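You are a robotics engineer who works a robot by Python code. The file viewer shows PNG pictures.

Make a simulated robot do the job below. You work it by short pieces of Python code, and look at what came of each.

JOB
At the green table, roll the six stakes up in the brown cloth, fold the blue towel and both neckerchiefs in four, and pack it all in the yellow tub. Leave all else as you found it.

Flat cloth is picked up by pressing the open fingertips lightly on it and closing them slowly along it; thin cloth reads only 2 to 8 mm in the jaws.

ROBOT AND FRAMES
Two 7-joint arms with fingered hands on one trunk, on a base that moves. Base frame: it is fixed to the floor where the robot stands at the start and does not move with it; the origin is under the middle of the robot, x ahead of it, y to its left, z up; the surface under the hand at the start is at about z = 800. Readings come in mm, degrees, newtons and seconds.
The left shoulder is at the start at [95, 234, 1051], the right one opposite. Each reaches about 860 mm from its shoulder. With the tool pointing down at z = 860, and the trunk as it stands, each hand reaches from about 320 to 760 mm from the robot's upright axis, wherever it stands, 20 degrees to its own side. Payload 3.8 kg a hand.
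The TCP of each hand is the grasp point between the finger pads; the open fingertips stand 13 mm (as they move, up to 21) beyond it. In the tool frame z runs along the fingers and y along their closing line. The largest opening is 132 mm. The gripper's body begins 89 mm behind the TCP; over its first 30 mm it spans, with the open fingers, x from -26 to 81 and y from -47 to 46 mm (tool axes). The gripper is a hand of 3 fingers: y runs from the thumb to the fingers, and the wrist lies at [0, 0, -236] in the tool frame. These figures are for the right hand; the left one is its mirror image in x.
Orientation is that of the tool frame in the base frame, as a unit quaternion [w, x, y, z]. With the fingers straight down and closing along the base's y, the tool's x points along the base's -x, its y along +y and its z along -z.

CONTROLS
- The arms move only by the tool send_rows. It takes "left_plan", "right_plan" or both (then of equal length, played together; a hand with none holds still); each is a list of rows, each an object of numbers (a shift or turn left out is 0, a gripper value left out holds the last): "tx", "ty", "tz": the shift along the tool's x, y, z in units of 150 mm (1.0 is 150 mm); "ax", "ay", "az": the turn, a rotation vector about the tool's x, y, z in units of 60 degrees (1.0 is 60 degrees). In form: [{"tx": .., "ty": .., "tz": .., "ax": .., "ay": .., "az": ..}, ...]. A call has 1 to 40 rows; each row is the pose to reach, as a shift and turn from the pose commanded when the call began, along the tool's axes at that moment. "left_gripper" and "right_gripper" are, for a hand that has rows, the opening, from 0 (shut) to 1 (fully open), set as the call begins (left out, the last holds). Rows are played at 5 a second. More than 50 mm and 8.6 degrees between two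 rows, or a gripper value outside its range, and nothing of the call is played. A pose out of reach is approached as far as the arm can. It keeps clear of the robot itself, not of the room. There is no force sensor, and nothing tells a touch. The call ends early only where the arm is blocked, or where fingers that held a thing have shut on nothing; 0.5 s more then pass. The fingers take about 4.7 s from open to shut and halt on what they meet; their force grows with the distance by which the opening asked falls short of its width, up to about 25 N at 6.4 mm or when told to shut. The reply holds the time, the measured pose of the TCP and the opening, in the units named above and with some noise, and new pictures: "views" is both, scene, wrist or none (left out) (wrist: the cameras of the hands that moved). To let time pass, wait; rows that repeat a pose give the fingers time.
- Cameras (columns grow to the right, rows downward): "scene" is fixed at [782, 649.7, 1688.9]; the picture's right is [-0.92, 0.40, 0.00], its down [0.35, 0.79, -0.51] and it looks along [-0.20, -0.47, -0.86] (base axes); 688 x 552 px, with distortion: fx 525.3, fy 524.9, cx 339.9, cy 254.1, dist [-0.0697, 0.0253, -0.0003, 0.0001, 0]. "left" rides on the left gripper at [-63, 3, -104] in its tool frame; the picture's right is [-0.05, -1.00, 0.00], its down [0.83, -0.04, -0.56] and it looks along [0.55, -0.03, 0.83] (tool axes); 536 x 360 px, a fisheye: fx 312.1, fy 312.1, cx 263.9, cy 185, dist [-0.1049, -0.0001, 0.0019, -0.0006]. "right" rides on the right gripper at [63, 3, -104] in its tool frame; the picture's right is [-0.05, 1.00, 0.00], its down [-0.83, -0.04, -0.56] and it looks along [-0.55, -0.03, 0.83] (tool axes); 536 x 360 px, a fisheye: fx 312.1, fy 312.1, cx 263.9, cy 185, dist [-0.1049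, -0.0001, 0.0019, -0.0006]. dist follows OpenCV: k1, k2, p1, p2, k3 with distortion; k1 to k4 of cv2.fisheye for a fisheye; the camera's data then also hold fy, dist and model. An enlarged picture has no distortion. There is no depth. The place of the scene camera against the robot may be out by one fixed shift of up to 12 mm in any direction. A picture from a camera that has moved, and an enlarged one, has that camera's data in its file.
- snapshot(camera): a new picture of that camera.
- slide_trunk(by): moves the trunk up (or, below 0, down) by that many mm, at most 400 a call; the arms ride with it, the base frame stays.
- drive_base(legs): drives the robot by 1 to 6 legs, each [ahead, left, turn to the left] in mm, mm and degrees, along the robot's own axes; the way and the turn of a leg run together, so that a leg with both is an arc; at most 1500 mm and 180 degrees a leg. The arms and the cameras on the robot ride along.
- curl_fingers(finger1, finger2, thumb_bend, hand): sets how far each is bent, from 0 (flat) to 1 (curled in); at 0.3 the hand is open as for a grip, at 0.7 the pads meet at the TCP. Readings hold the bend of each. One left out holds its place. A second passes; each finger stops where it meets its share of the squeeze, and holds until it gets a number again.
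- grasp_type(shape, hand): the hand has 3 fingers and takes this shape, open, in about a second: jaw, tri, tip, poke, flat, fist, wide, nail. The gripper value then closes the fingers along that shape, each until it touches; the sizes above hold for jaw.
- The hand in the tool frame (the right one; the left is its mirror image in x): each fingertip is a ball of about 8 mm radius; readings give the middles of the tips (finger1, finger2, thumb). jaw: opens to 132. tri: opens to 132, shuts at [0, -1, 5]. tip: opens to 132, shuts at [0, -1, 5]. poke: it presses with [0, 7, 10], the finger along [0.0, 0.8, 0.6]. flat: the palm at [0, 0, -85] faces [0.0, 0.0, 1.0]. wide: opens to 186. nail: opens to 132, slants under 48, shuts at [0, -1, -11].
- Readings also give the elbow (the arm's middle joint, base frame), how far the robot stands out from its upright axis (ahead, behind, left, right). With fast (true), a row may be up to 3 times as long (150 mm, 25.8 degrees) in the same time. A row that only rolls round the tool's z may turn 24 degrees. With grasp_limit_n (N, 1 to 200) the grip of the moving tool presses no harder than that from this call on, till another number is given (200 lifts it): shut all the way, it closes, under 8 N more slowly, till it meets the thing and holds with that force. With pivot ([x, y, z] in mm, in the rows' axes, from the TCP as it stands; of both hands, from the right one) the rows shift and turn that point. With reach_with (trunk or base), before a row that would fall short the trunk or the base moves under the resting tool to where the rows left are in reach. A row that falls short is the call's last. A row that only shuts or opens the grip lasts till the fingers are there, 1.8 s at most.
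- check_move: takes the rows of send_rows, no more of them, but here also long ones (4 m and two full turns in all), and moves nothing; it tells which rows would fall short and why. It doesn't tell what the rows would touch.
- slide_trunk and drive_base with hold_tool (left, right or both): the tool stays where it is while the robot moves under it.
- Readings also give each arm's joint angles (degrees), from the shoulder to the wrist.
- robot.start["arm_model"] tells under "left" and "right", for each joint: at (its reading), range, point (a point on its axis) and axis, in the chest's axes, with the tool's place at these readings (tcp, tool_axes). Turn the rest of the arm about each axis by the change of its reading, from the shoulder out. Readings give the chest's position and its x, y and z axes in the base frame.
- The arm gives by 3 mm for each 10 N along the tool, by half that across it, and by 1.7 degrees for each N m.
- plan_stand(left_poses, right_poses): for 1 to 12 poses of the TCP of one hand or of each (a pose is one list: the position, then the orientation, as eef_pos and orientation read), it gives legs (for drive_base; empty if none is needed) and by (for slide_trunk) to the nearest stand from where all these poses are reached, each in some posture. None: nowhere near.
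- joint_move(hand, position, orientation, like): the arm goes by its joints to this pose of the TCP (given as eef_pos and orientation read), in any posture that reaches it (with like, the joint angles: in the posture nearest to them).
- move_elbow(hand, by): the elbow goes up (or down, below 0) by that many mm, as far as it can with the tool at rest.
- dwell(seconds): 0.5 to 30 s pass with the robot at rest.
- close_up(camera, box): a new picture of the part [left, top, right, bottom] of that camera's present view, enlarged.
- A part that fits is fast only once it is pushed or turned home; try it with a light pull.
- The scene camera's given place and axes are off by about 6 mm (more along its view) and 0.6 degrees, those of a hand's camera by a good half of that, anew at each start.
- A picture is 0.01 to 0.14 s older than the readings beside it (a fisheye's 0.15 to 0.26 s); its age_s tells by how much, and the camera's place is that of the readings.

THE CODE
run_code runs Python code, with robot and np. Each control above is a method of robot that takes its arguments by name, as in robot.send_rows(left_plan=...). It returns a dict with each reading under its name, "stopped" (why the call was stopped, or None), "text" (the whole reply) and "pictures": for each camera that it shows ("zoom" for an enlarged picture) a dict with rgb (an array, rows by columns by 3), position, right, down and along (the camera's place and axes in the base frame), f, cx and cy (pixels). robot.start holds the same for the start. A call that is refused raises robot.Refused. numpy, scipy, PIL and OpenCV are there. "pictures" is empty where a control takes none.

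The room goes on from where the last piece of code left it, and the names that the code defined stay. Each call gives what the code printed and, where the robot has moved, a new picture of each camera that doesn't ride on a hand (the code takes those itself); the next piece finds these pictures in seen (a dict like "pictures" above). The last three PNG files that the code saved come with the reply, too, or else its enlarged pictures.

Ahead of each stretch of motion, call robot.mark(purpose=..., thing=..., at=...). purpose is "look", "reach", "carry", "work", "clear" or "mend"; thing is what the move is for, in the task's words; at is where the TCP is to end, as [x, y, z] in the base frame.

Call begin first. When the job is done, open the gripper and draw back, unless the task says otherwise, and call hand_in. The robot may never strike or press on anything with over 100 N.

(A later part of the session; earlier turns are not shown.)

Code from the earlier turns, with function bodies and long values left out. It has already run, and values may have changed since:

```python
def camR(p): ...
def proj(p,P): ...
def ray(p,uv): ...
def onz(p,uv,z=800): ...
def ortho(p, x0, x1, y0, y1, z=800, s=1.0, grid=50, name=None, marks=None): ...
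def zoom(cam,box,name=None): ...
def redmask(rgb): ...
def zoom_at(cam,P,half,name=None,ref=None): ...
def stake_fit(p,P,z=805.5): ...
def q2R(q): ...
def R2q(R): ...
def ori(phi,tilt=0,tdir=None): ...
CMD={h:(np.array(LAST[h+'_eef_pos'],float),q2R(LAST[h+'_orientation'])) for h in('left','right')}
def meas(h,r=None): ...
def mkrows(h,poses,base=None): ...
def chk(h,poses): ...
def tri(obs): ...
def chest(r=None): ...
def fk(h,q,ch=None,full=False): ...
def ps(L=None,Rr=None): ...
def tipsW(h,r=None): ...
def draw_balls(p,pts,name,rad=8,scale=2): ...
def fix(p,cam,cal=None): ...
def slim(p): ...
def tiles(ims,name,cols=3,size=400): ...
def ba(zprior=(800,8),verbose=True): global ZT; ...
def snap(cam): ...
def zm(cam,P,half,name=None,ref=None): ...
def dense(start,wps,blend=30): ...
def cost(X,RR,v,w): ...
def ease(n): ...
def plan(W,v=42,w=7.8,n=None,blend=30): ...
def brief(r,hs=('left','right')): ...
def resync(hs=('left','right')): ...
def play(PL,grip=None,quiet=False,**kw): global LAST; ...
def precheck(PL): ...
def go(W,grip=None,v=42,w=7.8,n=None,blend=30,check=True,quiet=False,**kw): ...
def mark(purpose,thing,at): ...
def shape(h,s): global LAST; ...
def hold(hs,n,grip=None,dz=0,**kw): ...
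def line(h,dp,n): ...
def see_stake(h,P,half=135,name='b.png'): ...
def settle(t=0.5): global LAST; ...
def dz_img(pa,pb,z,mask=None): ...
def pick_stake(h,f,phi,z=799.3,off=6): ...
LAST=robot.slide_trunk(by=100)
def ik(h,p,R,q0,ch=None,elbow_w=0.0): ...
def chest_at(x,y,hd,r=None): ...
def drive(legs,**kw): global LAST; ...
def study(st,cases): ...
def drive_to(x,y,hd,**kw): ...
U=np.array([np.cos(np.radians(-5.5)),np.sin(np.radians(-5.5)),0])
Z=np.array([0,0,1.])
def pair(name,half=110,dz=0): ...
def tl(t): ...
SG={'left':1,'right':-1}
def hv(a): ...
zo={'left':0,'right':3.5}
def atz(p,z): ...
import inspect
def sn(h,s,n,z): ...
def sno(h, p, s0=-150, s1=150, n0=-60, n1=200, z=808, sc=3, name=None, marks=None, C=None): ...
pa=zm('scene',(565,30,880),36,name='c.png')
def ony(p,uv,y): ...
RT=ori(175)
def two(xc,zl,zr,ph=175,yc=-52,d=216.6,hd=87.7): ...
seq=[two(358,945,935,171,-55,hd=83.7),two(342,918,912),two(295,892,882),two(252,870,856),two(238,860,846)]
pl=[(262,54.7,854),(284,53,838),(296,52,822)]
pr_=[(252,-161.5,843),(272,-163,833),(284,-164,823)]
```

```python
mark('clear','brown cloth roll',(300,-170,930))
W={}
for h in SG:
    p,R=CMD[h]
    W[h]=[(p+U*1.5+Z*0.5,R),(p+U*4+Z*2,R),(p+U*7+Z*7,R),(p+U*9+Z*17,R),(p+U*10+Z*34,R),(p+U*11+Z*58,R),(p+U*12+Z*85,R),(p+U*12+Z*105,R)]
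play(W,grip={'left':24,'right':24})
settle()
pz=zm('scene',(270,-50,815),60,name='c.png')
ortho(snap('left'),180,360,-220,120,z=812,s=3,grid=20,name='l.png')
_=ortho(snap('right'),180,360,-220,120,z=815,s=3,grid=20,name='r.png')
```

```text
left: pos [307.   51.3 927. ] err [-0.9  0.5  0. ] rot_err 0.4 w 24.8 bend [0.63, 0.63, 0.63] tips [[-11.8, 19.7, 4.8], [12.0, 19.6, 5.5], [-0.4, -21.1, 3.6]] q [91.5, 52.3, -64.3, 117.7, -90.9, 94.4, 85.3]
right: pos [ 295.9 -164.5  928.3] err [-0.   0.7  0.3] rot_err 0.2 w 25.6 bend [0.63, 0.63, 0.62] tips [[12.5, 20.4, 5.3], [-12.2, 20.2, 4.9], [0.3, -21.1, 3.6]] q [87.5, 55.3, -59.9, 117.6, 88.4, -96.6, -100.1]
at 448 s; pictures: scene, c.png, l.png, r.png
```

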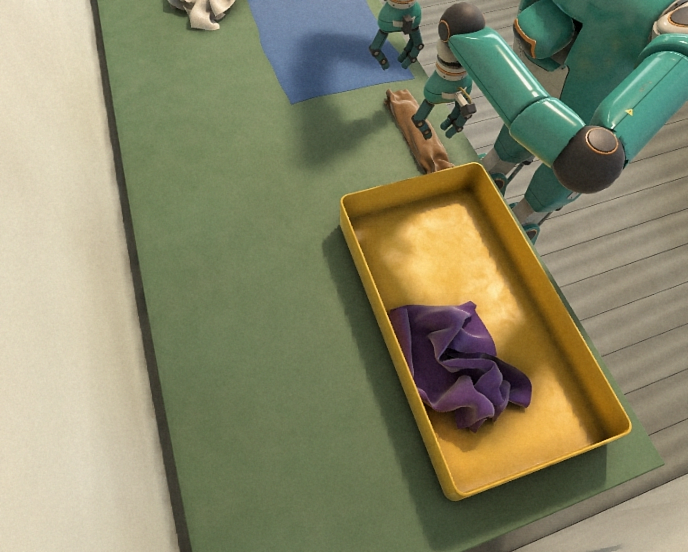

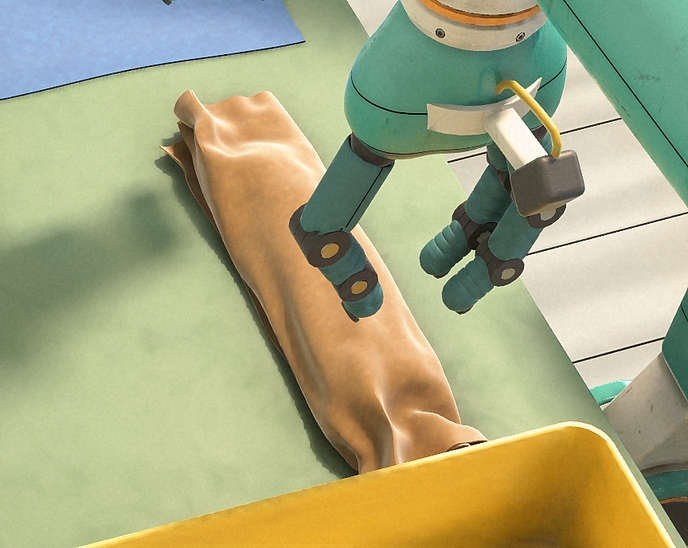

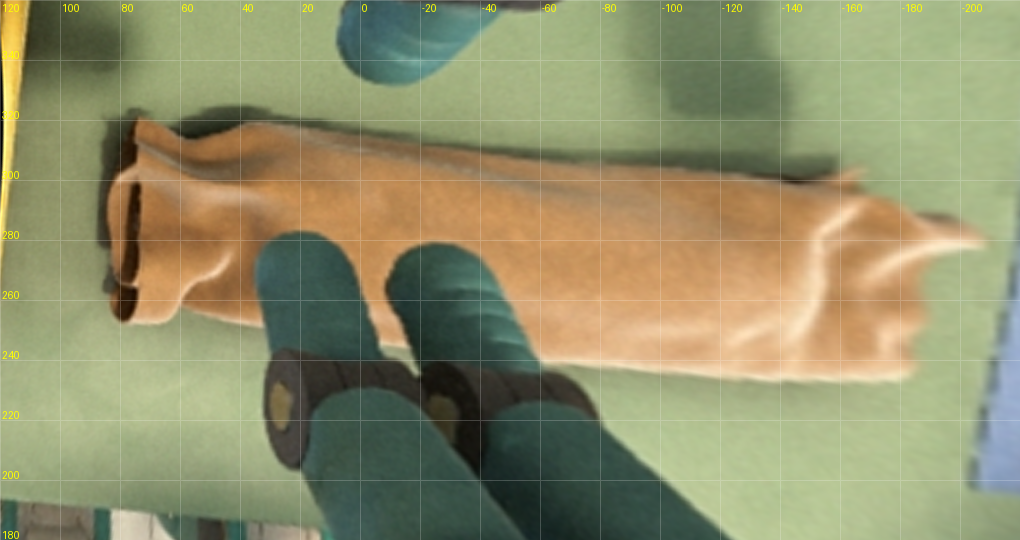

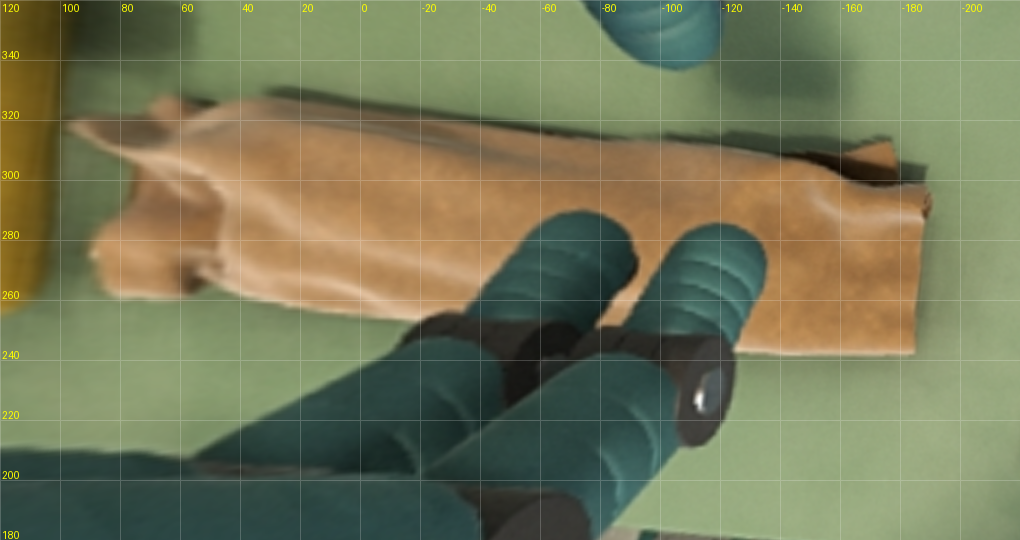

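```python
def trace(st,h,poses,q0=None):
    ch=chest_at(*st); q=np.array(q0 if q0 is not None else LAST[h+'_joint angles'],float); out=[]
    for P,R in poses:
        q,e=ik(h,np.array(P,float),R,q,ch); out.append((round(e),np.round(q).astype(int).tolist(),np.round(fk(h,q,ch,True)[2][3]).astype(int).tolist()))
    return out
near=[(200,-463,813),(200,-463,1075),(228,-222,815)]; far=[(470,-501,813),(470,-501,1075),(498,-260,815)]
for st in [(-140,-380,-5),(-130,-450,-5),(-130,-300,-20),(-130,-520,15)]:
    for phi,hn,hf in((82,'right','left'),(262,'left','right')):
        print(st,phi,'near',hn)
        for h,PP in((hn,near),(hf,far)):
            mid=[(PP[0],ori((phi+175)/2))]
            for t in trace(st,h,mid+[(P,ori(phi)) for P in PP])[1:]: print('   ',h,t)
```

```text
(-140, -380, -5) 82 near right
    right (0, [68, 36, -59, 121, 64, -103, 3], [147, -752, 994])
    right (0, [102, 43, -45, 118, 106, -113, 14], [199, -735, 1188])
    right (0, [95, 0, -76, 75, 74, -88, 7], [194, -518, 1072])
    left (14, [104, -3, -90, 11, -77, 75, -59], [206, -326, 1103])
    left (17, [127, 5, -90, 11, -67, 96, -59], [202, -325, 1241])
    left (25, [98, 15, -88, 4, -76, 86, -85], [248, -229, 1096])
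(-140, -380, -5) 262 near left
    left (9, [65, 12, -52, 105, -129, 113, 170], [181, -179, 940])
    left (0, [150, 36, -101, 103, -47, 69, 170], [168, -178, 1397])
    left (0, [87, 69, -87, 130, -104, 72, 170], [190, 58, 1150])
    right (77, [127, 25, -141, 87, 90, -23, -170], [209, -618, 1258])
    right (113, [128, 48, -94, 93, 90, -73, -170], [171, -722, 1306])
    right (98, [115, 4, -114, 57, 90, -44, -170], [205, -514, 1166])
(-130, -450, -5) 82 near right
    right (0, [71, 24, -62, 114, 62, -106, 8], [174, -753, 980])
    right (0, [106, 30, -48, 112, 103, -113, 20], [228, -734, 1189])
    right (0, [101, -13, -76, 56, 77, -85, 2], [171, -513, 1085])
    left (0, [96, 16, -74, 41, -97, 81, -48], [259, -295, 1097])
    left (0, [119, 20, -67, 35, -88, 104, -51], [252, -309, 1239])
    left (0, [86, 48, -72, 63, -95, 80, -60], [248, -104, 1104])
(-130, -450, -5) 262 near left
    left (12, [59, 24, -51, 118, -125, 113, 170], [185, -176, 934])
    left (0, [151, 48, -104, 117, -48, 68, 170], [168, -181, 1405])
    left (0, [119, 76, -131, 133, -103, 48, 166], [178, -11, 1257])
    right (74, [122, 23, -127, 83, 90, -36, -170], [225, -679, 1231])
    right (103, [123, 40, -83, 87, 90, -81, -170], [204, -753, 1279])
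    right (105, [114, -4, -111, 48, 90, -45, -170], [200, -546, 1148])
(-130, -300, -20) 82 near right
    right (0, [72, 35, -62, 116, 66, -100, -14], [66, -728, 1010])
    right (0, [103, 41, -47, 113, 104, -113, -5], [112, -721, 1189])
    right (0, [95, -2, -76, 81, 73, -89, -1], [154, -511, 1065])
    left (0, [100, 4, -74, 11, -93, 80, -51], [248, -307, 1102])
    left (5, [124, 11, -79, 11, -80, 101, -51], [244, -305, 1242])
    left (55, [93, 22, -41, 4, -121, 95, -78], [305, -213, 1104])
(-130, -300, -20) 262 near left
    left (29, [58, 12, -44, 104, -136, 113, 170], [213, -172, 914])
    left (0, [161, 33, -118, 102, -33, 61, 170], [174, -191, 1432])
    left (33, [132, 55, -145, 129, -77, 30, 170], [296, -67, 1307])
    right (93, [129, 15, -145, 82, 84, -14, -170], [157, -562, 1250])
    right (135, [157, 28, -143, 99, 90, -18, -170], [64, -569, 1408])
    right (110, [122, -4, -122, 59, 90, -34, -170], [161, -467, 1181])
(-130, -520, 15) 82 near right
    right (0, [65, 30, -57, 120, 61, -109, 24], [253, -746, 968])
    right (0, [103, 38, -46, 117, 106, -113, 38], [310, -712, 1188])
    right (0, [98, -3, -74, 57, 77, -85, 12], [221, -519, 1085])
    left (18, [105, -9, -91, 11, -77, 74, -72], [165, -387, 1104])
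    left (22, [130, -2, -90, 11, -65, 95, -73], [162, -388, 1241])
    left (11, [100, 12, -94, 11, -72, 75, -94], [185, -268, 1104])
(-130, -520, 15) 262 near left
    left (0, [79, 25, -69, 111, -113, 98, 166], [141, -171, 1020])
    left (0, [116, 35, -60, 109, -72, 101, 170], [162, -173, 1248])
    left (0, [83, 65, -79, 116, -100, 76, 137], [40, -3, 1129])
    right (48, [113, 43, -116, 88, 90, -50, -170], [307, -729, 1213])
    right (69, [110, 52, -66, 88, 90, -99, -170], [301, -774, 1232])
    right (83, [108, 11, -104, 49, 90, -54, -170], [267, -568, 1142])
at 448 s; pictures: none, as the robot has not moved
```

```python
mark('reach','blue towel',(200,-463,813))
drive_to(-110,-432,-5.3)
ortho(snap('left'),100,760,-950,-150,z=803,s=1.3,grid=50,name='l0.png')
go({'left':[((390,-400,960),ori(135)),((468,-498,945),ori(83))],'right':[((235,-560,945),ori(135)),((202,-468,945),ori(83))]},grip={'left':34,'right':34})
settle()
ortho(snap('left'),100,760,-950,-150,z=803,s=1.3,grid=50,name='l.png')
_=ortho(snap('right'),100,760,-950,-150,z=806,s=1.3,grid=50,name='r.png')
```

```text
base [-105.5, -429.5, -5.5] None 452.3
left: pos [ 299.  -373.1  927.4] err [0. 0. 0.] rot_err 0.0 w 24.8 bend [0.63, 0.63, 0.63] tips [[-11.8, 19.7, 4.8], [12.0, 19.6, 5.5], [-0.4, -21.1, 3.6]] q [91.6, 52.2, -64.3, 117.6, -91.0, 94.4, 85.3]
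right: pos [ 287.6 -588.6  928.8] err [0. 0. 0.] rot_err 0.0 w 25.6 bend [0.63, 0.63, 0.62] tips [[12.5, 20.4, 5.3], [-12.2, 20.2, 4.9], [0.3, -21.1, 3.6]] q [87.5, 55.3, -59.9, 117.5, 88.4, -96.6, -100.1]
left: pos [ 467.6 -498.5  944.4] err [-0.4 -0.5 -0.6] rot_err 0.4 w 34.6 bend [0.6, 0.6, 0.6] tips [[-11.9, 24.8, 5.4], [11.9, 24.8, 5.2], [-0.6, -24.9, 4.7]] q [105.4, 22.2, -68.2, 53.9, -93.1, 94.0, -38.4]
right: pos [ 202.  -468.2  944.5] err [ 0.  -0.2 -0.5] rot_err 0.3 w 34.9 bend [0.6, 0.6, 0.59] tips [[11.6, 25.2, 5.0], [-11.8, 25.0, 4.8], [0.5, -25.9, 3.4]] q [95.4, 35.7, -62.5, 124.4, 89.8, -99.6, 19.4]
at 456 s; pictures: scene, l0.png, l.png, r.png
```

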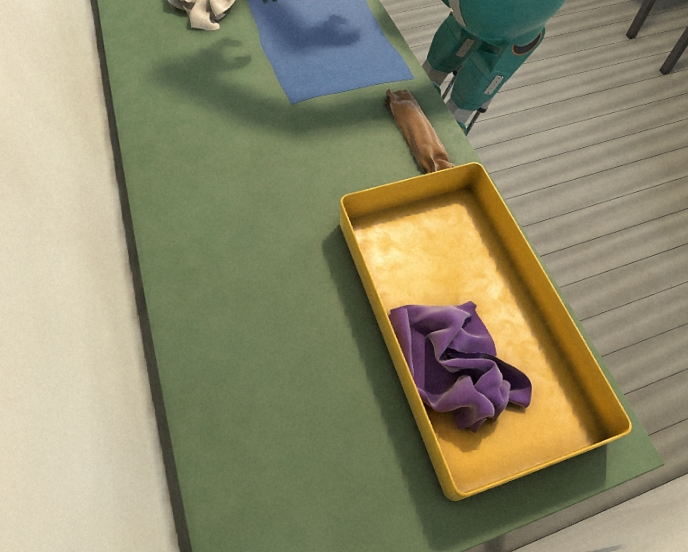

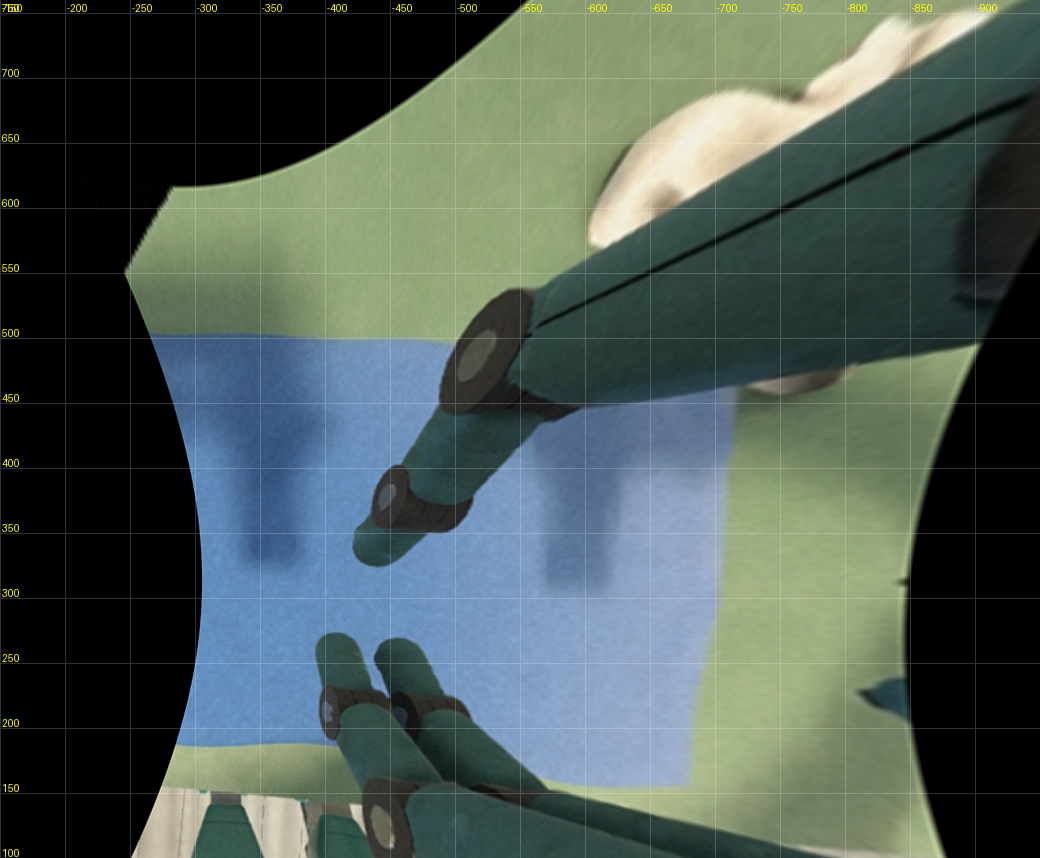

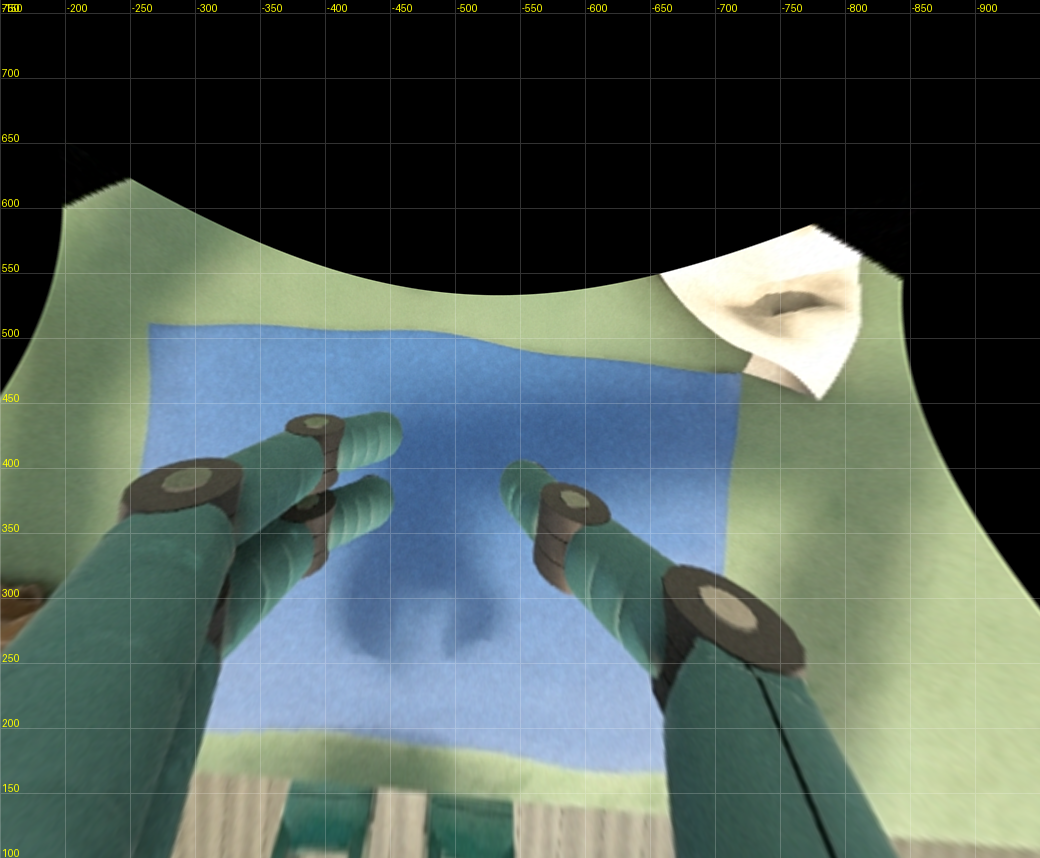

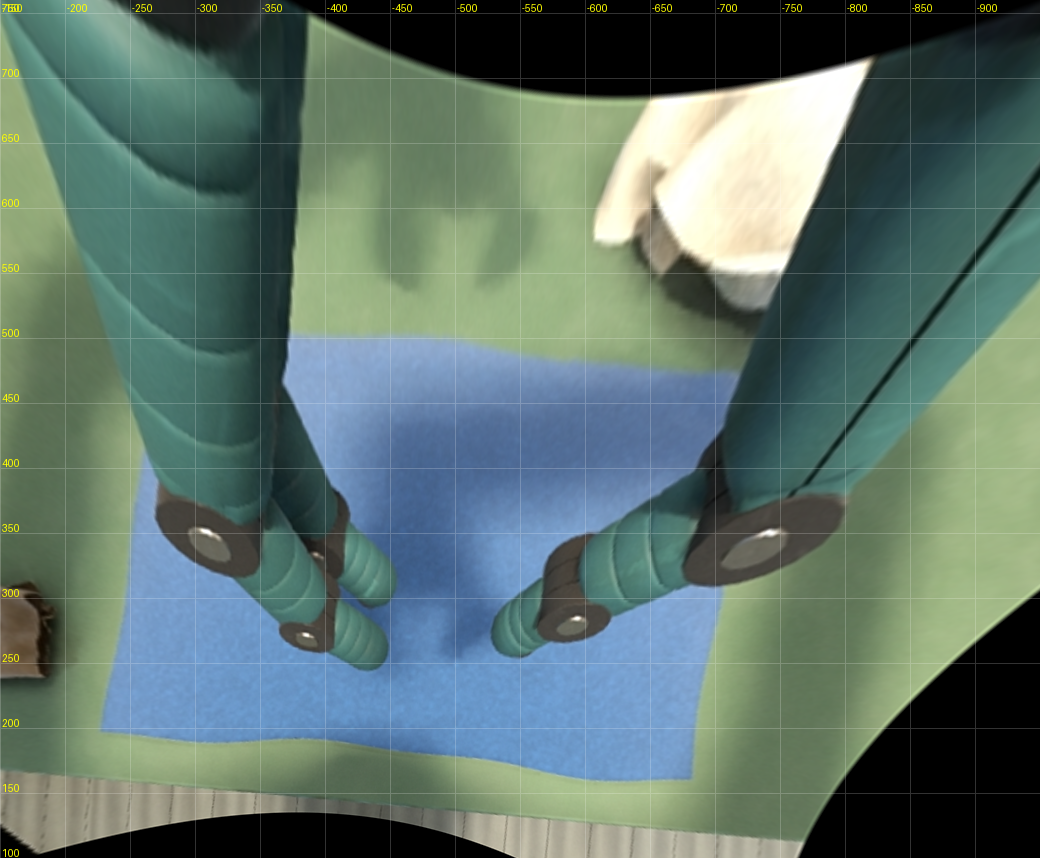

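```python
RW=ori(84)
PT={'left':np.array([480,-490,0.]),'right':np.array([203,-457,0.])}
mark('reach','blue towel',atz(PT['right'],813))
go({'left':[(atz(PT['left'],850),RW),(atz(PT['left'],822),RW)],'right':[(atz(PT['right'],850),RW),(atz(PT['right'],824),RW)]},v=34,quiet=True)
r=play({'left':[(atz(PT['left'],z),RW) for z in (817,813,811.5)],'right':[(atz(PT['right'],z),RW) for z in (819,815,813.5)]})
settle(); brief(LAST,['left','right']); pair('p.png',half=130)
```

```text
left: pos [ 480.3 -490.7  813.7] err [ 0.3 -0.7  2.2] rot_err 0.2 w 34.9 bend [0.6, 0.6, 0.6] tips [[-11.9, 24.8, 5.4], [11.9, 24.8, 5.2], [-0.6, -24.9, 4.7]] q [95.8, 16.2, -73.3, 44.1, -98.1, 82.1, -43.3]
right: pos [ 203.3 -456.7  815.8] err [0.3 0.3 2.3] rot_err 0.1 w 35.3 bend [0.6, 0.6, 0.59] tips [[11.6, 25.2, 5.0], [-11.8, 25.0, 4.8], [0.5, -25.9, 3.4]] q [84.8, 31.4, -76.4, 119.0, 71.4, -90.5, 14.9]
left: pos [ 480.3 -490.6  813.8] err [ 0.3 -0.6  2.3] rot_err 0.2 w 34.7 bend [0.6, 0.6, 0.59] tips [[-11.9, 24.8, 5.4], [11.9, 24.8, 5.2], [-0.6, -24.9, 4.7]] q [95.8, 16.2, -73.3, 44.2, -98.1, 82.1, -43.2]
right: pos [ 203.3 -456.8  816. ] err [0.3 0.2 2.5] rot_err 0.1 w 33.8 bend [0.6, 0.6, 0.6] tips [[11.6, 25.2, 5.0], [-11.8, 25.0, 4.8], [0.5, -25.9, 3.4]] q [84.8, 31.4, -76.3, 119.0, 71.5, -90.6, 14.9]
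at 459 s; pictures: scene, p.png
```

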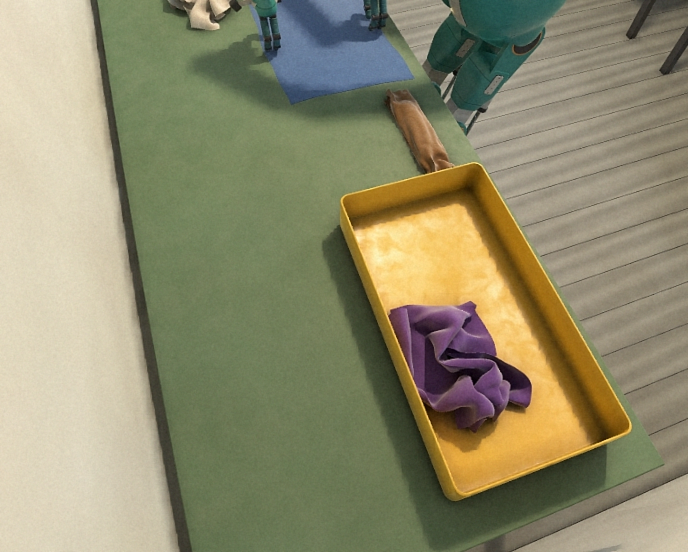

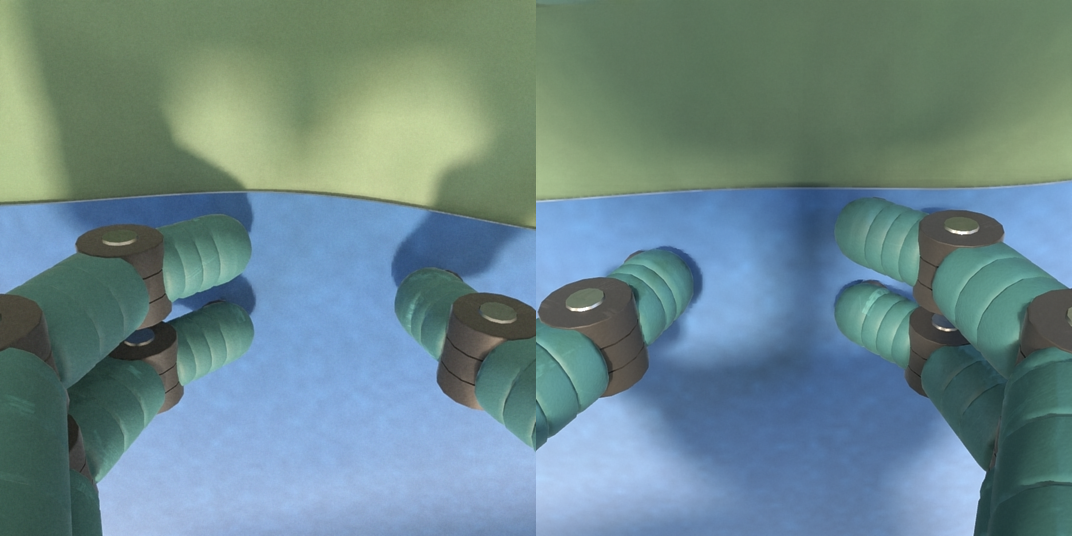

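```python
hold(['left','right'],8,{'left':0,'right':0},dz=-0.4,grasp_limit_n=14)
settle(); pair('p.png',half=130)
```

```text
left: pos [ 480.3 -491.1  813.9] err [ 0.3 -1.1  2.8] rot_err 0.2 w 0.0 bend [0.71, 0.71, 0.7] tips [[-11.5, 5.5, 5.1], [11.8, 5.2, 5.3], [-0.5, -9.3, 4.0]] q [95.8, 16.2, -73.2, 44.3, -98.1, 82.1, -43.2]
right: pos [ 203.5 -456.6  816.1] err [0.5 0.4 3. ] rot_err 0.3 w 0.0 bend [0.72, 0.72, 0.7] tips [[11.8, 2.5, 5.3], [-12.2, 4.3, 5.8], [-0.2, -9.1, 5.0]] q [84.9, 31.4, -76.4, 119.1, 71.3, -90.6, 15.0]
at 463 s; pictures: scene, p.png
```

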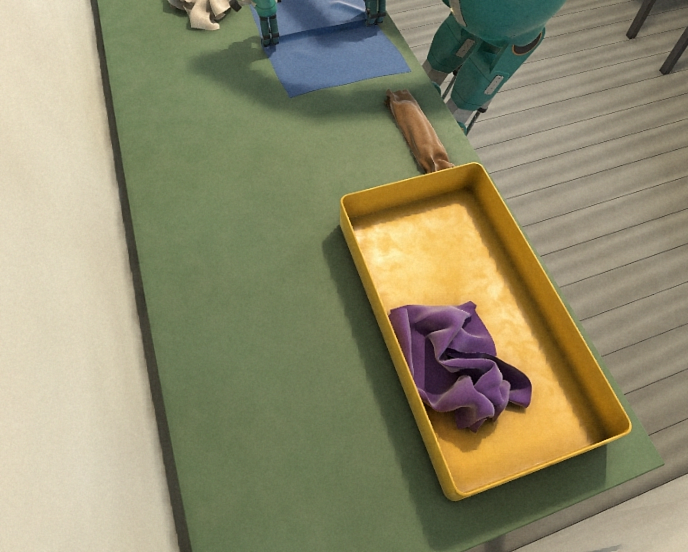

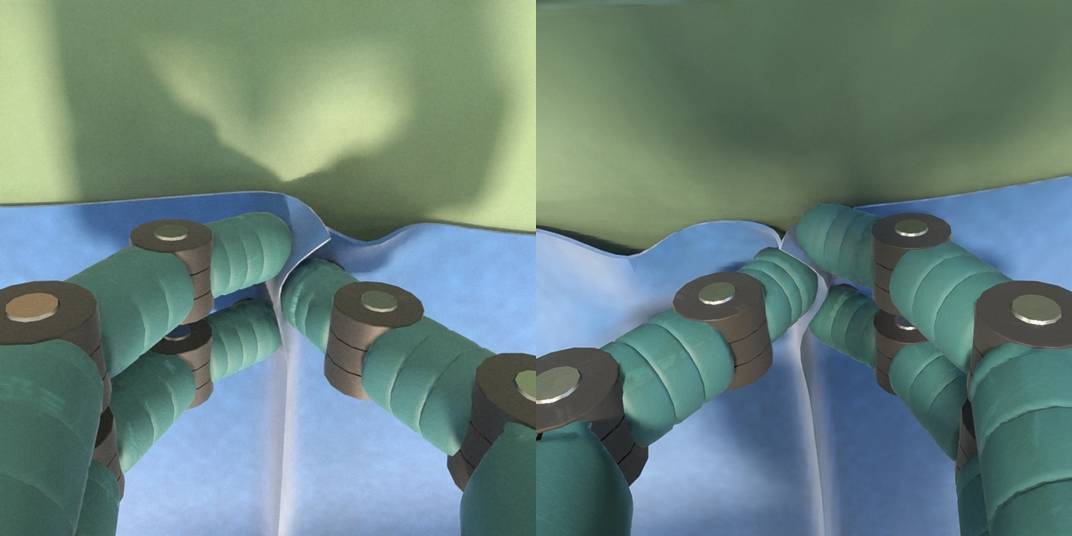

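```python
mark('work','fold the blue towel',(232,-228,817))
Vt=hv(85.3); Ut=hv(-4.7)
P0={'left':PT['left']+Ut*2+Vt*3,'right':PT['right']+Ut*(-1)+Vt*(-3)}
go({h:[(atz(PT[h]+Ut*SG[h],850),RW),(atz(P0[h]-Vt*5+Ut*6,960),RW),(atz(P0[h]-Vt*14+Ut*8,1042+zo[h]*0.7),RW)] for h in SG},v=30)
settle(); pair('p.png',half=200,dz=-150)
pz=zm('scene',(340,-400,900),110,name='c.png')
```

```text
left: pos [ 488.9 -502.4 1042.5] err [-0.2 -0.6  0.5] rot_err 0.1 w 0.0 bend [0.71, 0.71, 0.7] tips [[-11.5, 5.5, 5.1], [11.8, 5.2, 5.3], [-0.5, -9.3, 4.0]] q [117.0, 17.2, -67.1, 34.5, -89.6, 101.2, -47.6]
right: pos [ 208.8 -474.7 1044.9] err [ 0.2 -0.2  0.5] rot_err 0.3 w 0.0 bend [0.72, 0.72, 0.7] tips [[11.8, 2.5, 5.3], [-12.0, 3.0, 5.5], [-0.2, -9.1, 5.0]] q [110.7, 42.0, -59.9, 119.9, 106.9, -98.8, 15.0]
at 467 s; pictures: scene, p.png, c.png
```

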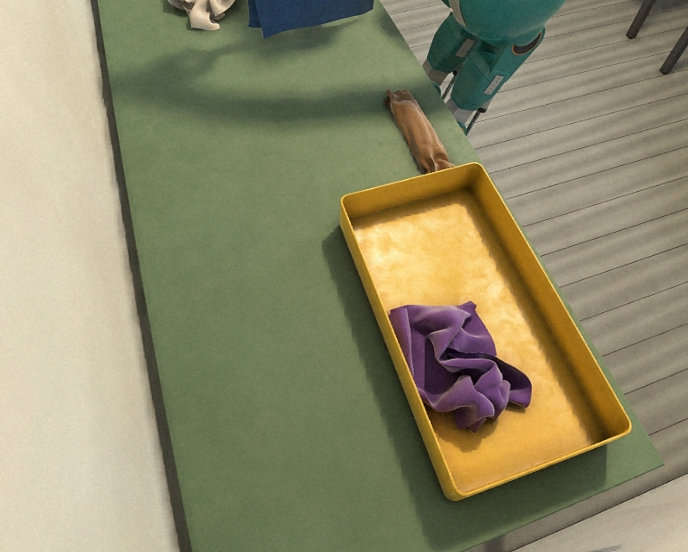

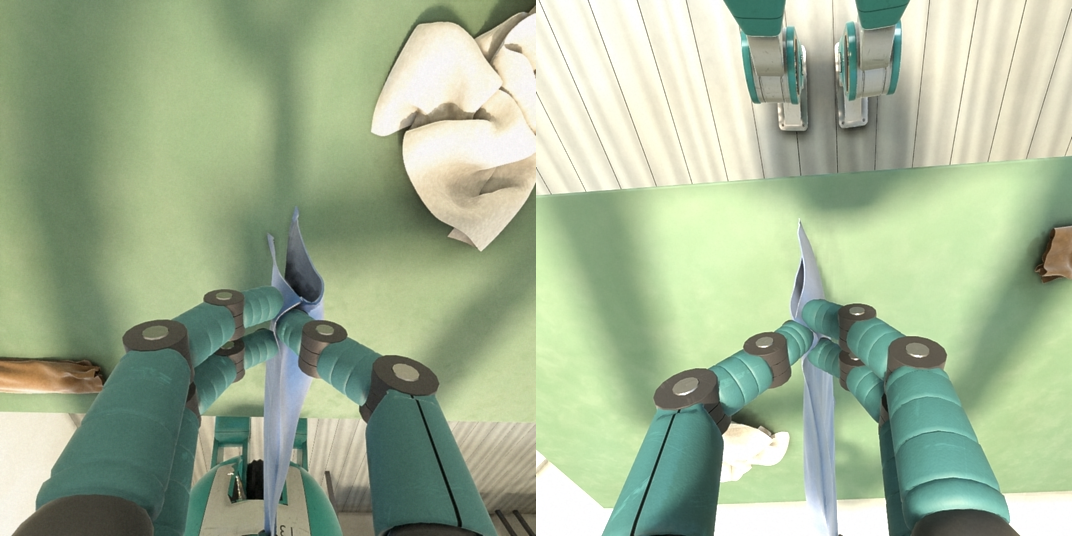

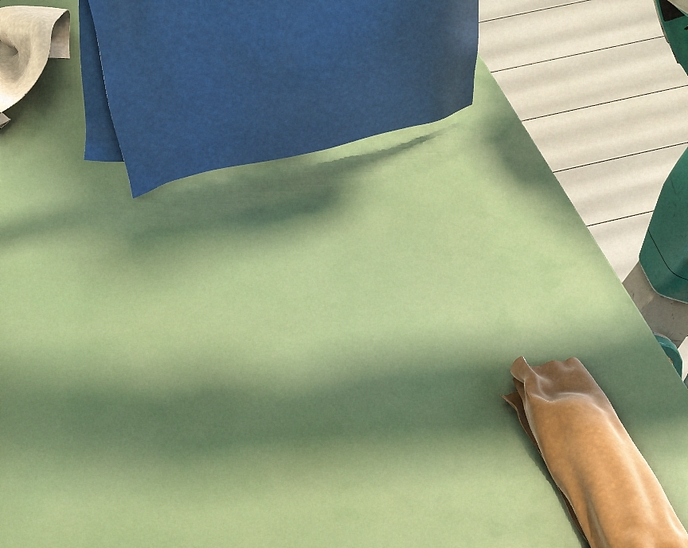

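```python
B={h:atz(CMD[h][0],0) for h in SG}
pth=[(22,1026),(75,965),(150,895),(215,842),(243,821)]
go({h:[(atz(B[h]+Vt*d,z+zo[h]*0.7),RW) for d,z in pth] for h in SG},v=30,blend=20)
settle(); pair('p.png',half=200,dz=0)
pz=zm('scene',(350,-380,805),110); _=ortho(pz,130,600,-620,-150,z=803,s=2,grid=50,name='c.png')
```

```text
right right hand would fall short: row 7, 8, 9, 10, 11, 12, 13 (row 7: the arm would meet the other arm; short by 30.0 mm and 0.0 degrees; another posture of the arm reaches the last pose; with reach_with the robot looks for a place from which the rows are in reach)
right fingertips at the last pose, as now bent (base frame): [[216.0, -228.0, 819.0], [240.0, -231.0, 818.0], [227.0, -241.0, 819.0]]
Traceback (most recent call last):
  File "code126", line 3, in <module>
    go({h:[(atz(B[h]+Vt*d,z+zo[h]*0.7),RW) for d,z in pth] for h in SG},v=30,blend=20)
    ~~^^^^^^^^^^^^^^^^^^^^^^^^^^^^^^^^^^^^^^^^^^^^^^^^^^^^^^^^^^^^^^^^^^^^^^^^^^^^^^^^
  File "code12", line 61, in go
    if check and not precheck(PL): raise RuntimeError('not in reach')
                                   ^^^^^^^^^^^^^^^^^^^^^^^^^^^^^^^^^^
RuntimeError: not in reach
at 467 s; pictures: scene
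```

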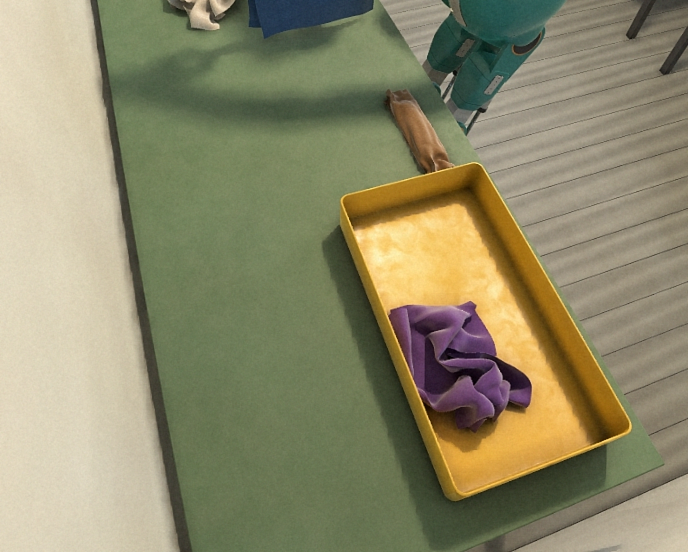

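```python
def precheck(PL):
    n=len(next(iter(PL.values()))); idx=range(n) if n<=40 else [int(round(i)) for i in np.linspace(0,n-1,40)]
    try: t=robot.check_move(**{h+'_plan':mkrows(h,[PL[h][i] for i in idx]) for h in PL})['text']
    except robot.Refused as e: t='REFUSED '+str(e)
    ok=t.startswith('every row is in reach')
    if not ok: print(t)
    return ok
pth=[(14,1026),(62,965),(135,895),(198,842),(226,821)]
go({h:[(atz(B[h]+Vt*d,z+zo[h]*0.7),RW) for d,z in pth] for h in SG},v=30,blend=20)
settle(); pair('p.png',half=200,dz=0)
pz=zm('scene',(350,-380,805),110); _=ortho(pz,130,600,-620,-150,z=803,s=2,grid=50,name='c.png')
```

```text
left: pos [ 507.6 -277.5  821.2] err [ 0.  -1.   0.2] rot_err 0.2 w 0.0 bend [0.71, 0.71, 0.7] tips [[-11.5, 5.5, 5.1], [11.8, 5.2, 5.3], [-0.5, -9.3, 4.0]] q [87.0, 46.6, -71.0, 66.2, -95.8, 81.7, -52.8]
right: pos [ 227.9 -249.7  823.3] err [ 0.8 -0.4 -0.2] rot_err 0.0 w 0.0 bend [0.72, 0.72, 0.7] tips [[11.8, 2.5, 5.3], [-12.0, 3.0, 5.5], [-0.2, -9.1, 5.0]] q [102.6, -2.7, -81.2, 75.5, 81.8, -82.5, 10.1]
at 471 s; pictures: scene, p.png, c.png
```

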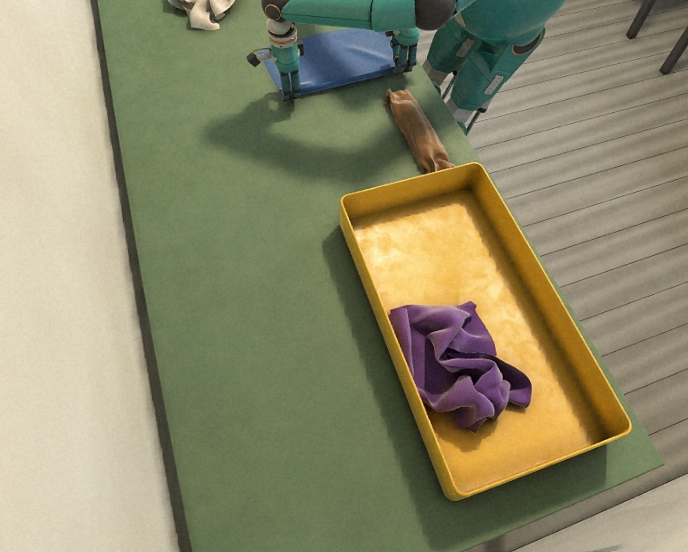

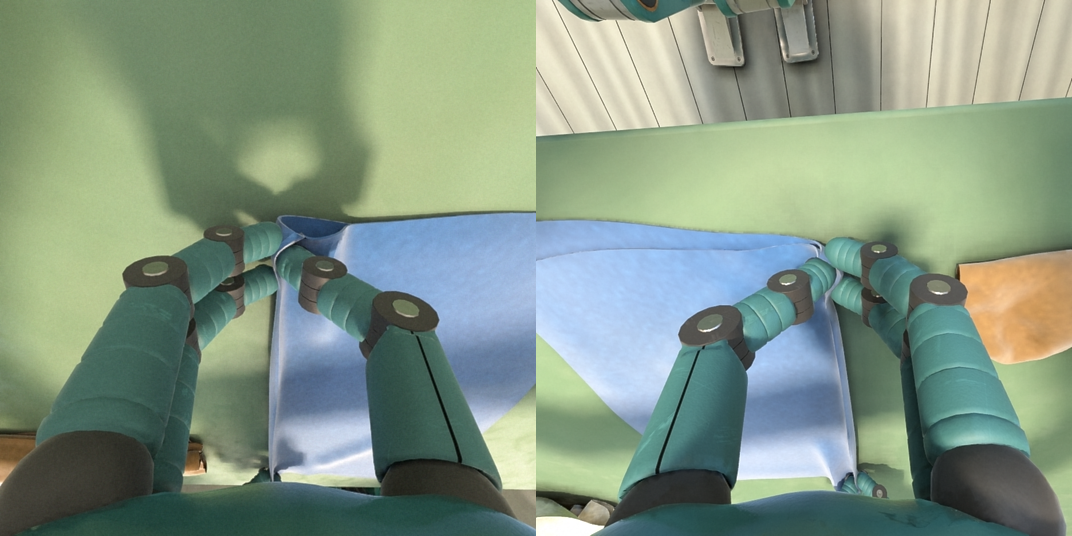

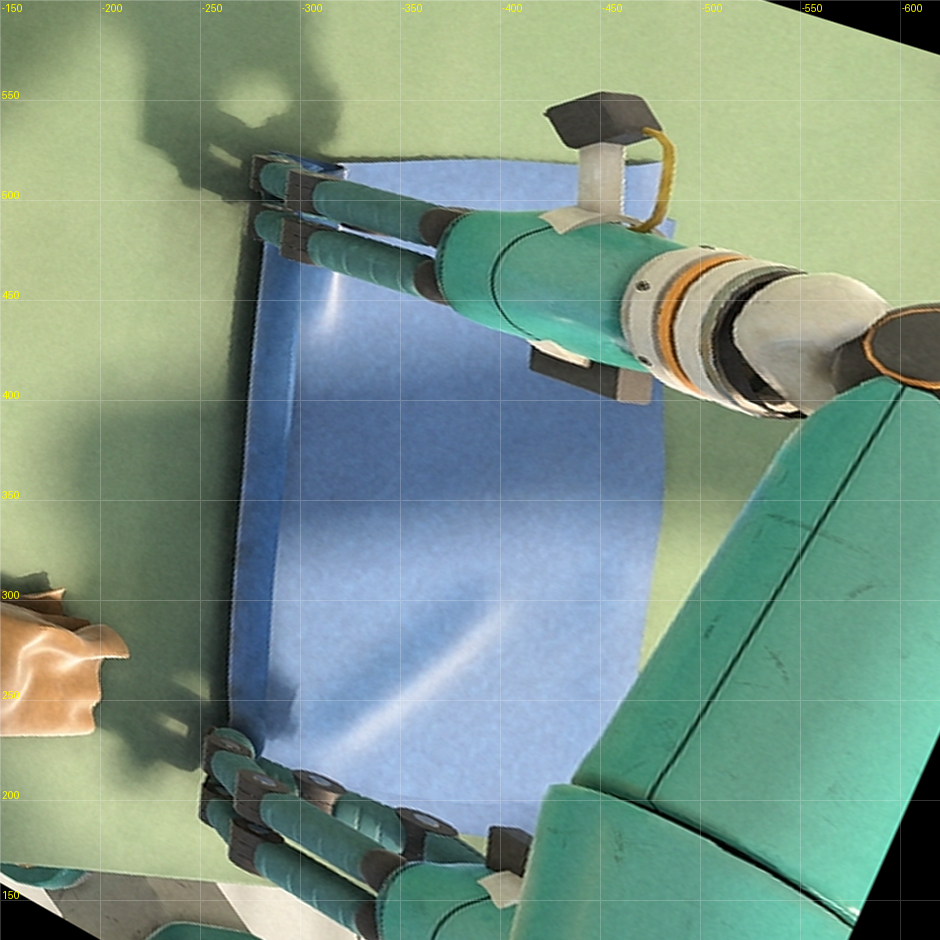

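```python
mark('reach','blue towel',(335,-460,815))
W={}
for h in SG:
    p,R=CMD[h]
    W[h]=[(p+Vt*2+Z*0.5,R),(p+Vt*6+Z*3,R),(p+Vt*10+Z*9,R),(p+Vt*12+Z*22,R),(p+Vt*12+Z*42,R)]
play(W,grip={'left':44,'right':44},quiet=True)
go({'left':[((470,-262,935),ori(110)),((372,-282,945),ori(175))],'right':[((240,-380,935),ori(115)),((345,-475,945),ori(175))]})
settle()
pz=zm('scene',(350,-380,805),110); _=ortho(pz,130,600,-620,-150,z=803,s=2,grid=50,name='c.png')
ortho(snap('left'),130,600,-620,-150,z=803.5,s=2,grid=50,name='l.png')
_=ortho(snap('right'),130,600,-620,-150,z=806,s=2,grid=50,name='r.png')
```

```text
left: pos [ 371.7 -282.4  944.4] err [-0.3 -0.4 -0.6] rot_err 0.2 w 44.6 bend [0.57, 0.57, 0.56] tips [[-12.3, 30.2, 5.1], [12.3, 30.2, 4.8], [0.6, -31.1, 4.5]] q [89.2, 64.8, -61.9, 108.3, -88.0, 93.6, 63.8]
right: pos [ 345.9 -475.5  944.6] err [ 0.9 -0.5 -0.4] rot_err 0.1 w 44.5 bend [0.57, 0.57, 0.56] tips [[12.2, 29.5, 5.4], [-12.9, 29.6, 5.1], [0.1, -30.9, 4.2]] q [102.2, 36.5, -70.1, 95.0, 91.1, -92.7, -100.4]
at 476 s; pictures: scene, c.png, l.png, r.png
```

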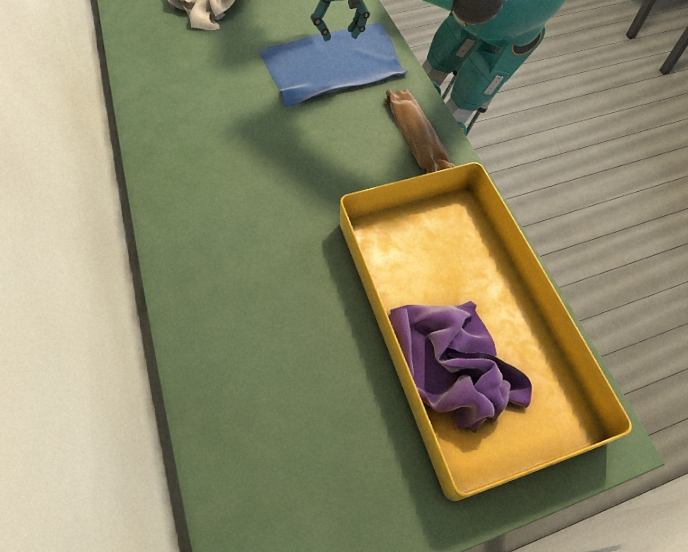

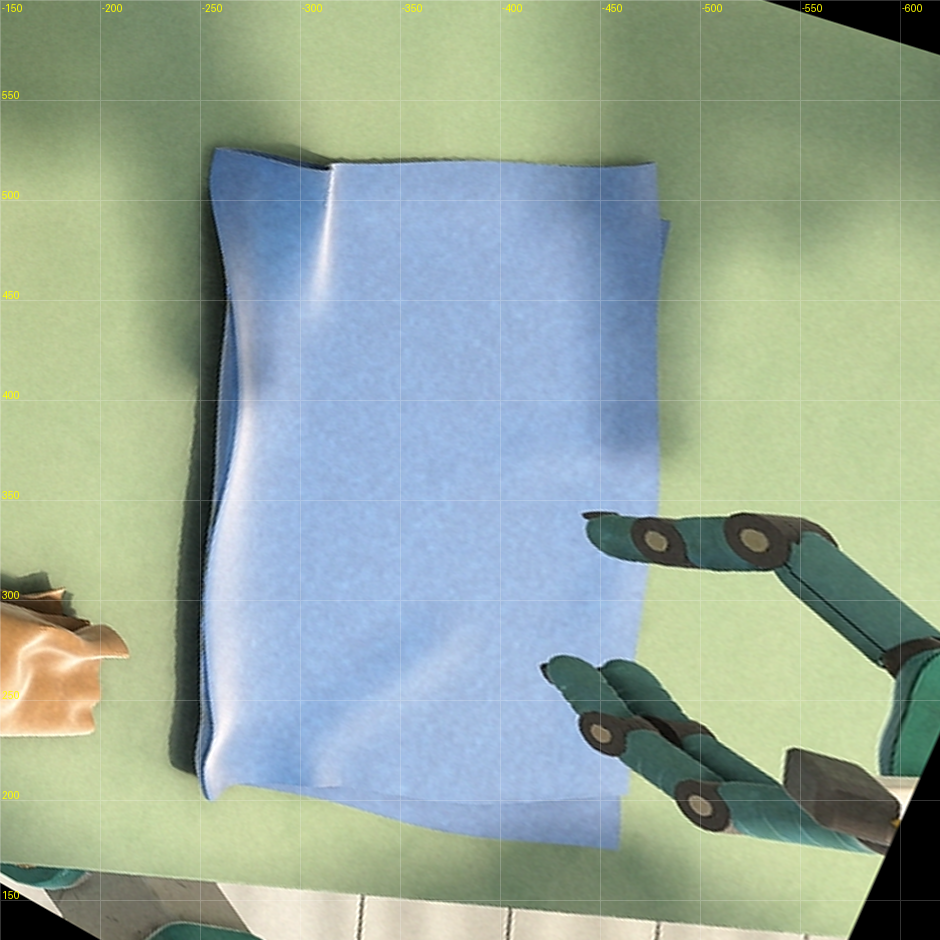

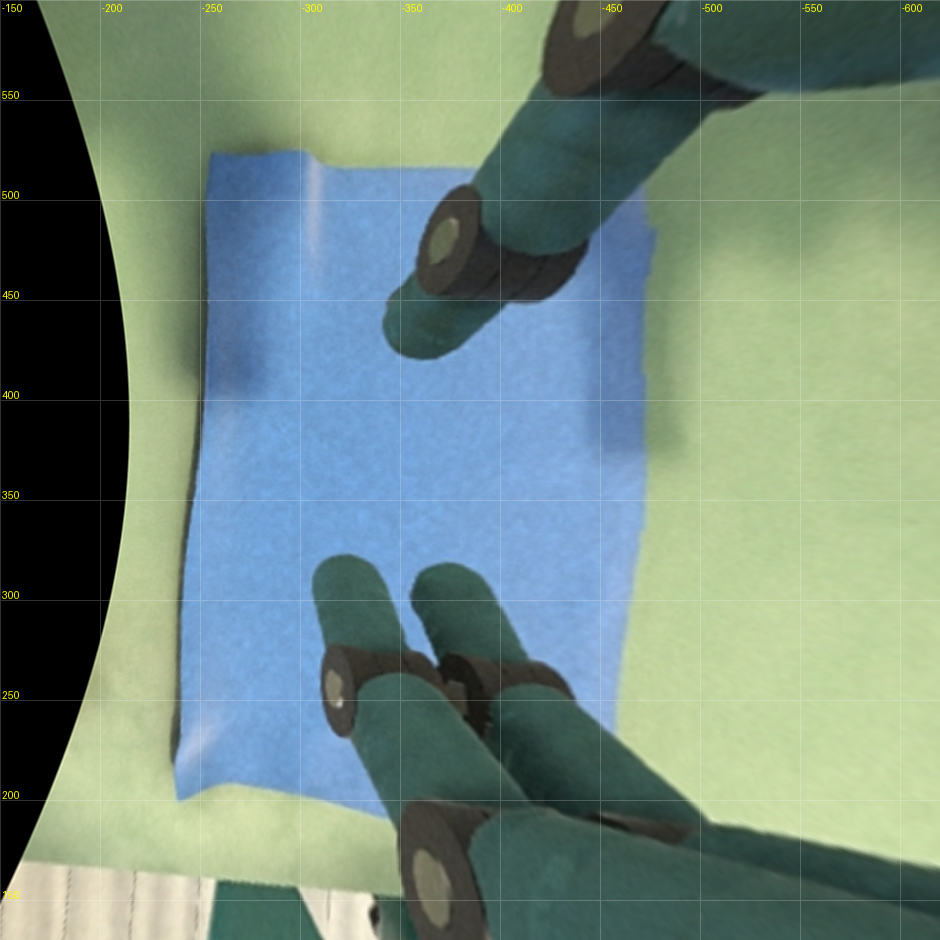

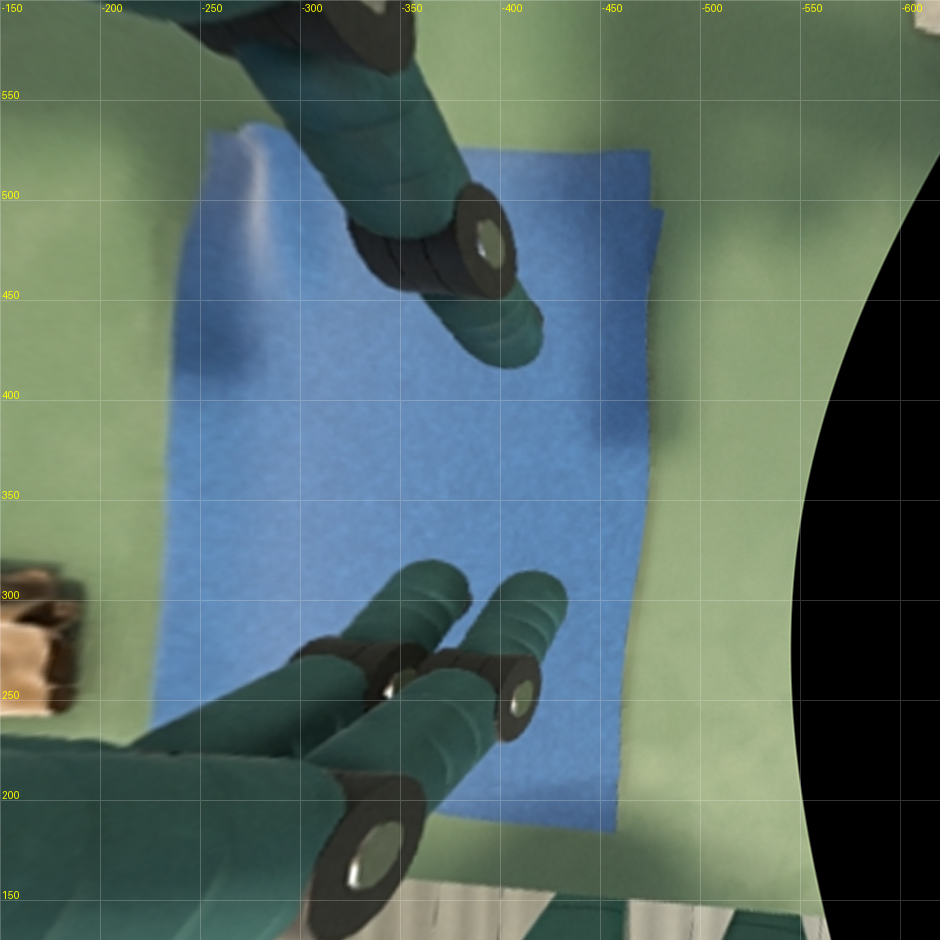

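```python
RT=ori(176)
PT={'left':np.array([360,-273,0.]),'right':np.array([355,-450,0.])}
go({'left':[(atz(PT['left'],850),RT),(atz(PT['left'],824),RT)],'right':[(atz(PT['right'],850),RT),(atz(PT['right'],826),RT)]},v=34,quiet=True)
r=play({'left':[(atz(PT['left'],z),RT) for z in (818,814,811.8)],'right':[(atz(PT['right'],z),RT) for z in (820,816,814)]})
hold(['left','right'],10,{'left':0,'right':0},grasp_limit_n=14)
settle(); pair('p.png',half=110)
```

```text
left: pos [ 359.6 -273.8  813.7] err [-0.4 -0.8  1.9] rot_err 0.2 w 44.6 bend [0.57, 0.57, 0.56] tips [[-12.3, 30.2, 5.1], [12.3, 30.2, 4.8], [0.6, -31.1, 4.5]] q [77.4, 61.9, -69.3, 108.1, -101.2, 81.2, 64.7]
right: pos [ 355.3 -450.   817.4] err [0.3 0.  3.4] rot_err 0.1 w 44.8 bend [0.57, 0.57, 0.56] tips [[12.2, 29.5, 5.4], [-12.9, 29.6, 5.1], [0.1, -30.9, 4.2]] q [93.4, 27.8, -78.1, 86.0, 80.5, -82.2, -103.4]
left: pos [ 359.4 -274.7  813.5] err [-0.6 -1.7  1.7] rot_err 0.2 w 4.3 bend [0.71, 0.71, 0.67] tips [[-11.8, 5.9, 4.8], [13.0, 7.0, 4.3], [-0.1, -13.7, 3.3]] q [77.5, 61.8, -69.3, 108.2, -101.3, 81.3, 64.9]
right: pos [ 354.6 -449.2  816. ] err [-0.4  0.8  2. ] rot_err 0.3 w 9.2 bend [0.71, 0.71, 0.66] tips [[12.4, 5.9, 3.2], [-11.5, 5.9, 4.0], [-0.2, -12.4, 2.1]] q [93.4, 27.7, -78.1, 86.1, 80.4, -82.1, -103.4]
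at 484 s; pictures: scene, p.png
```

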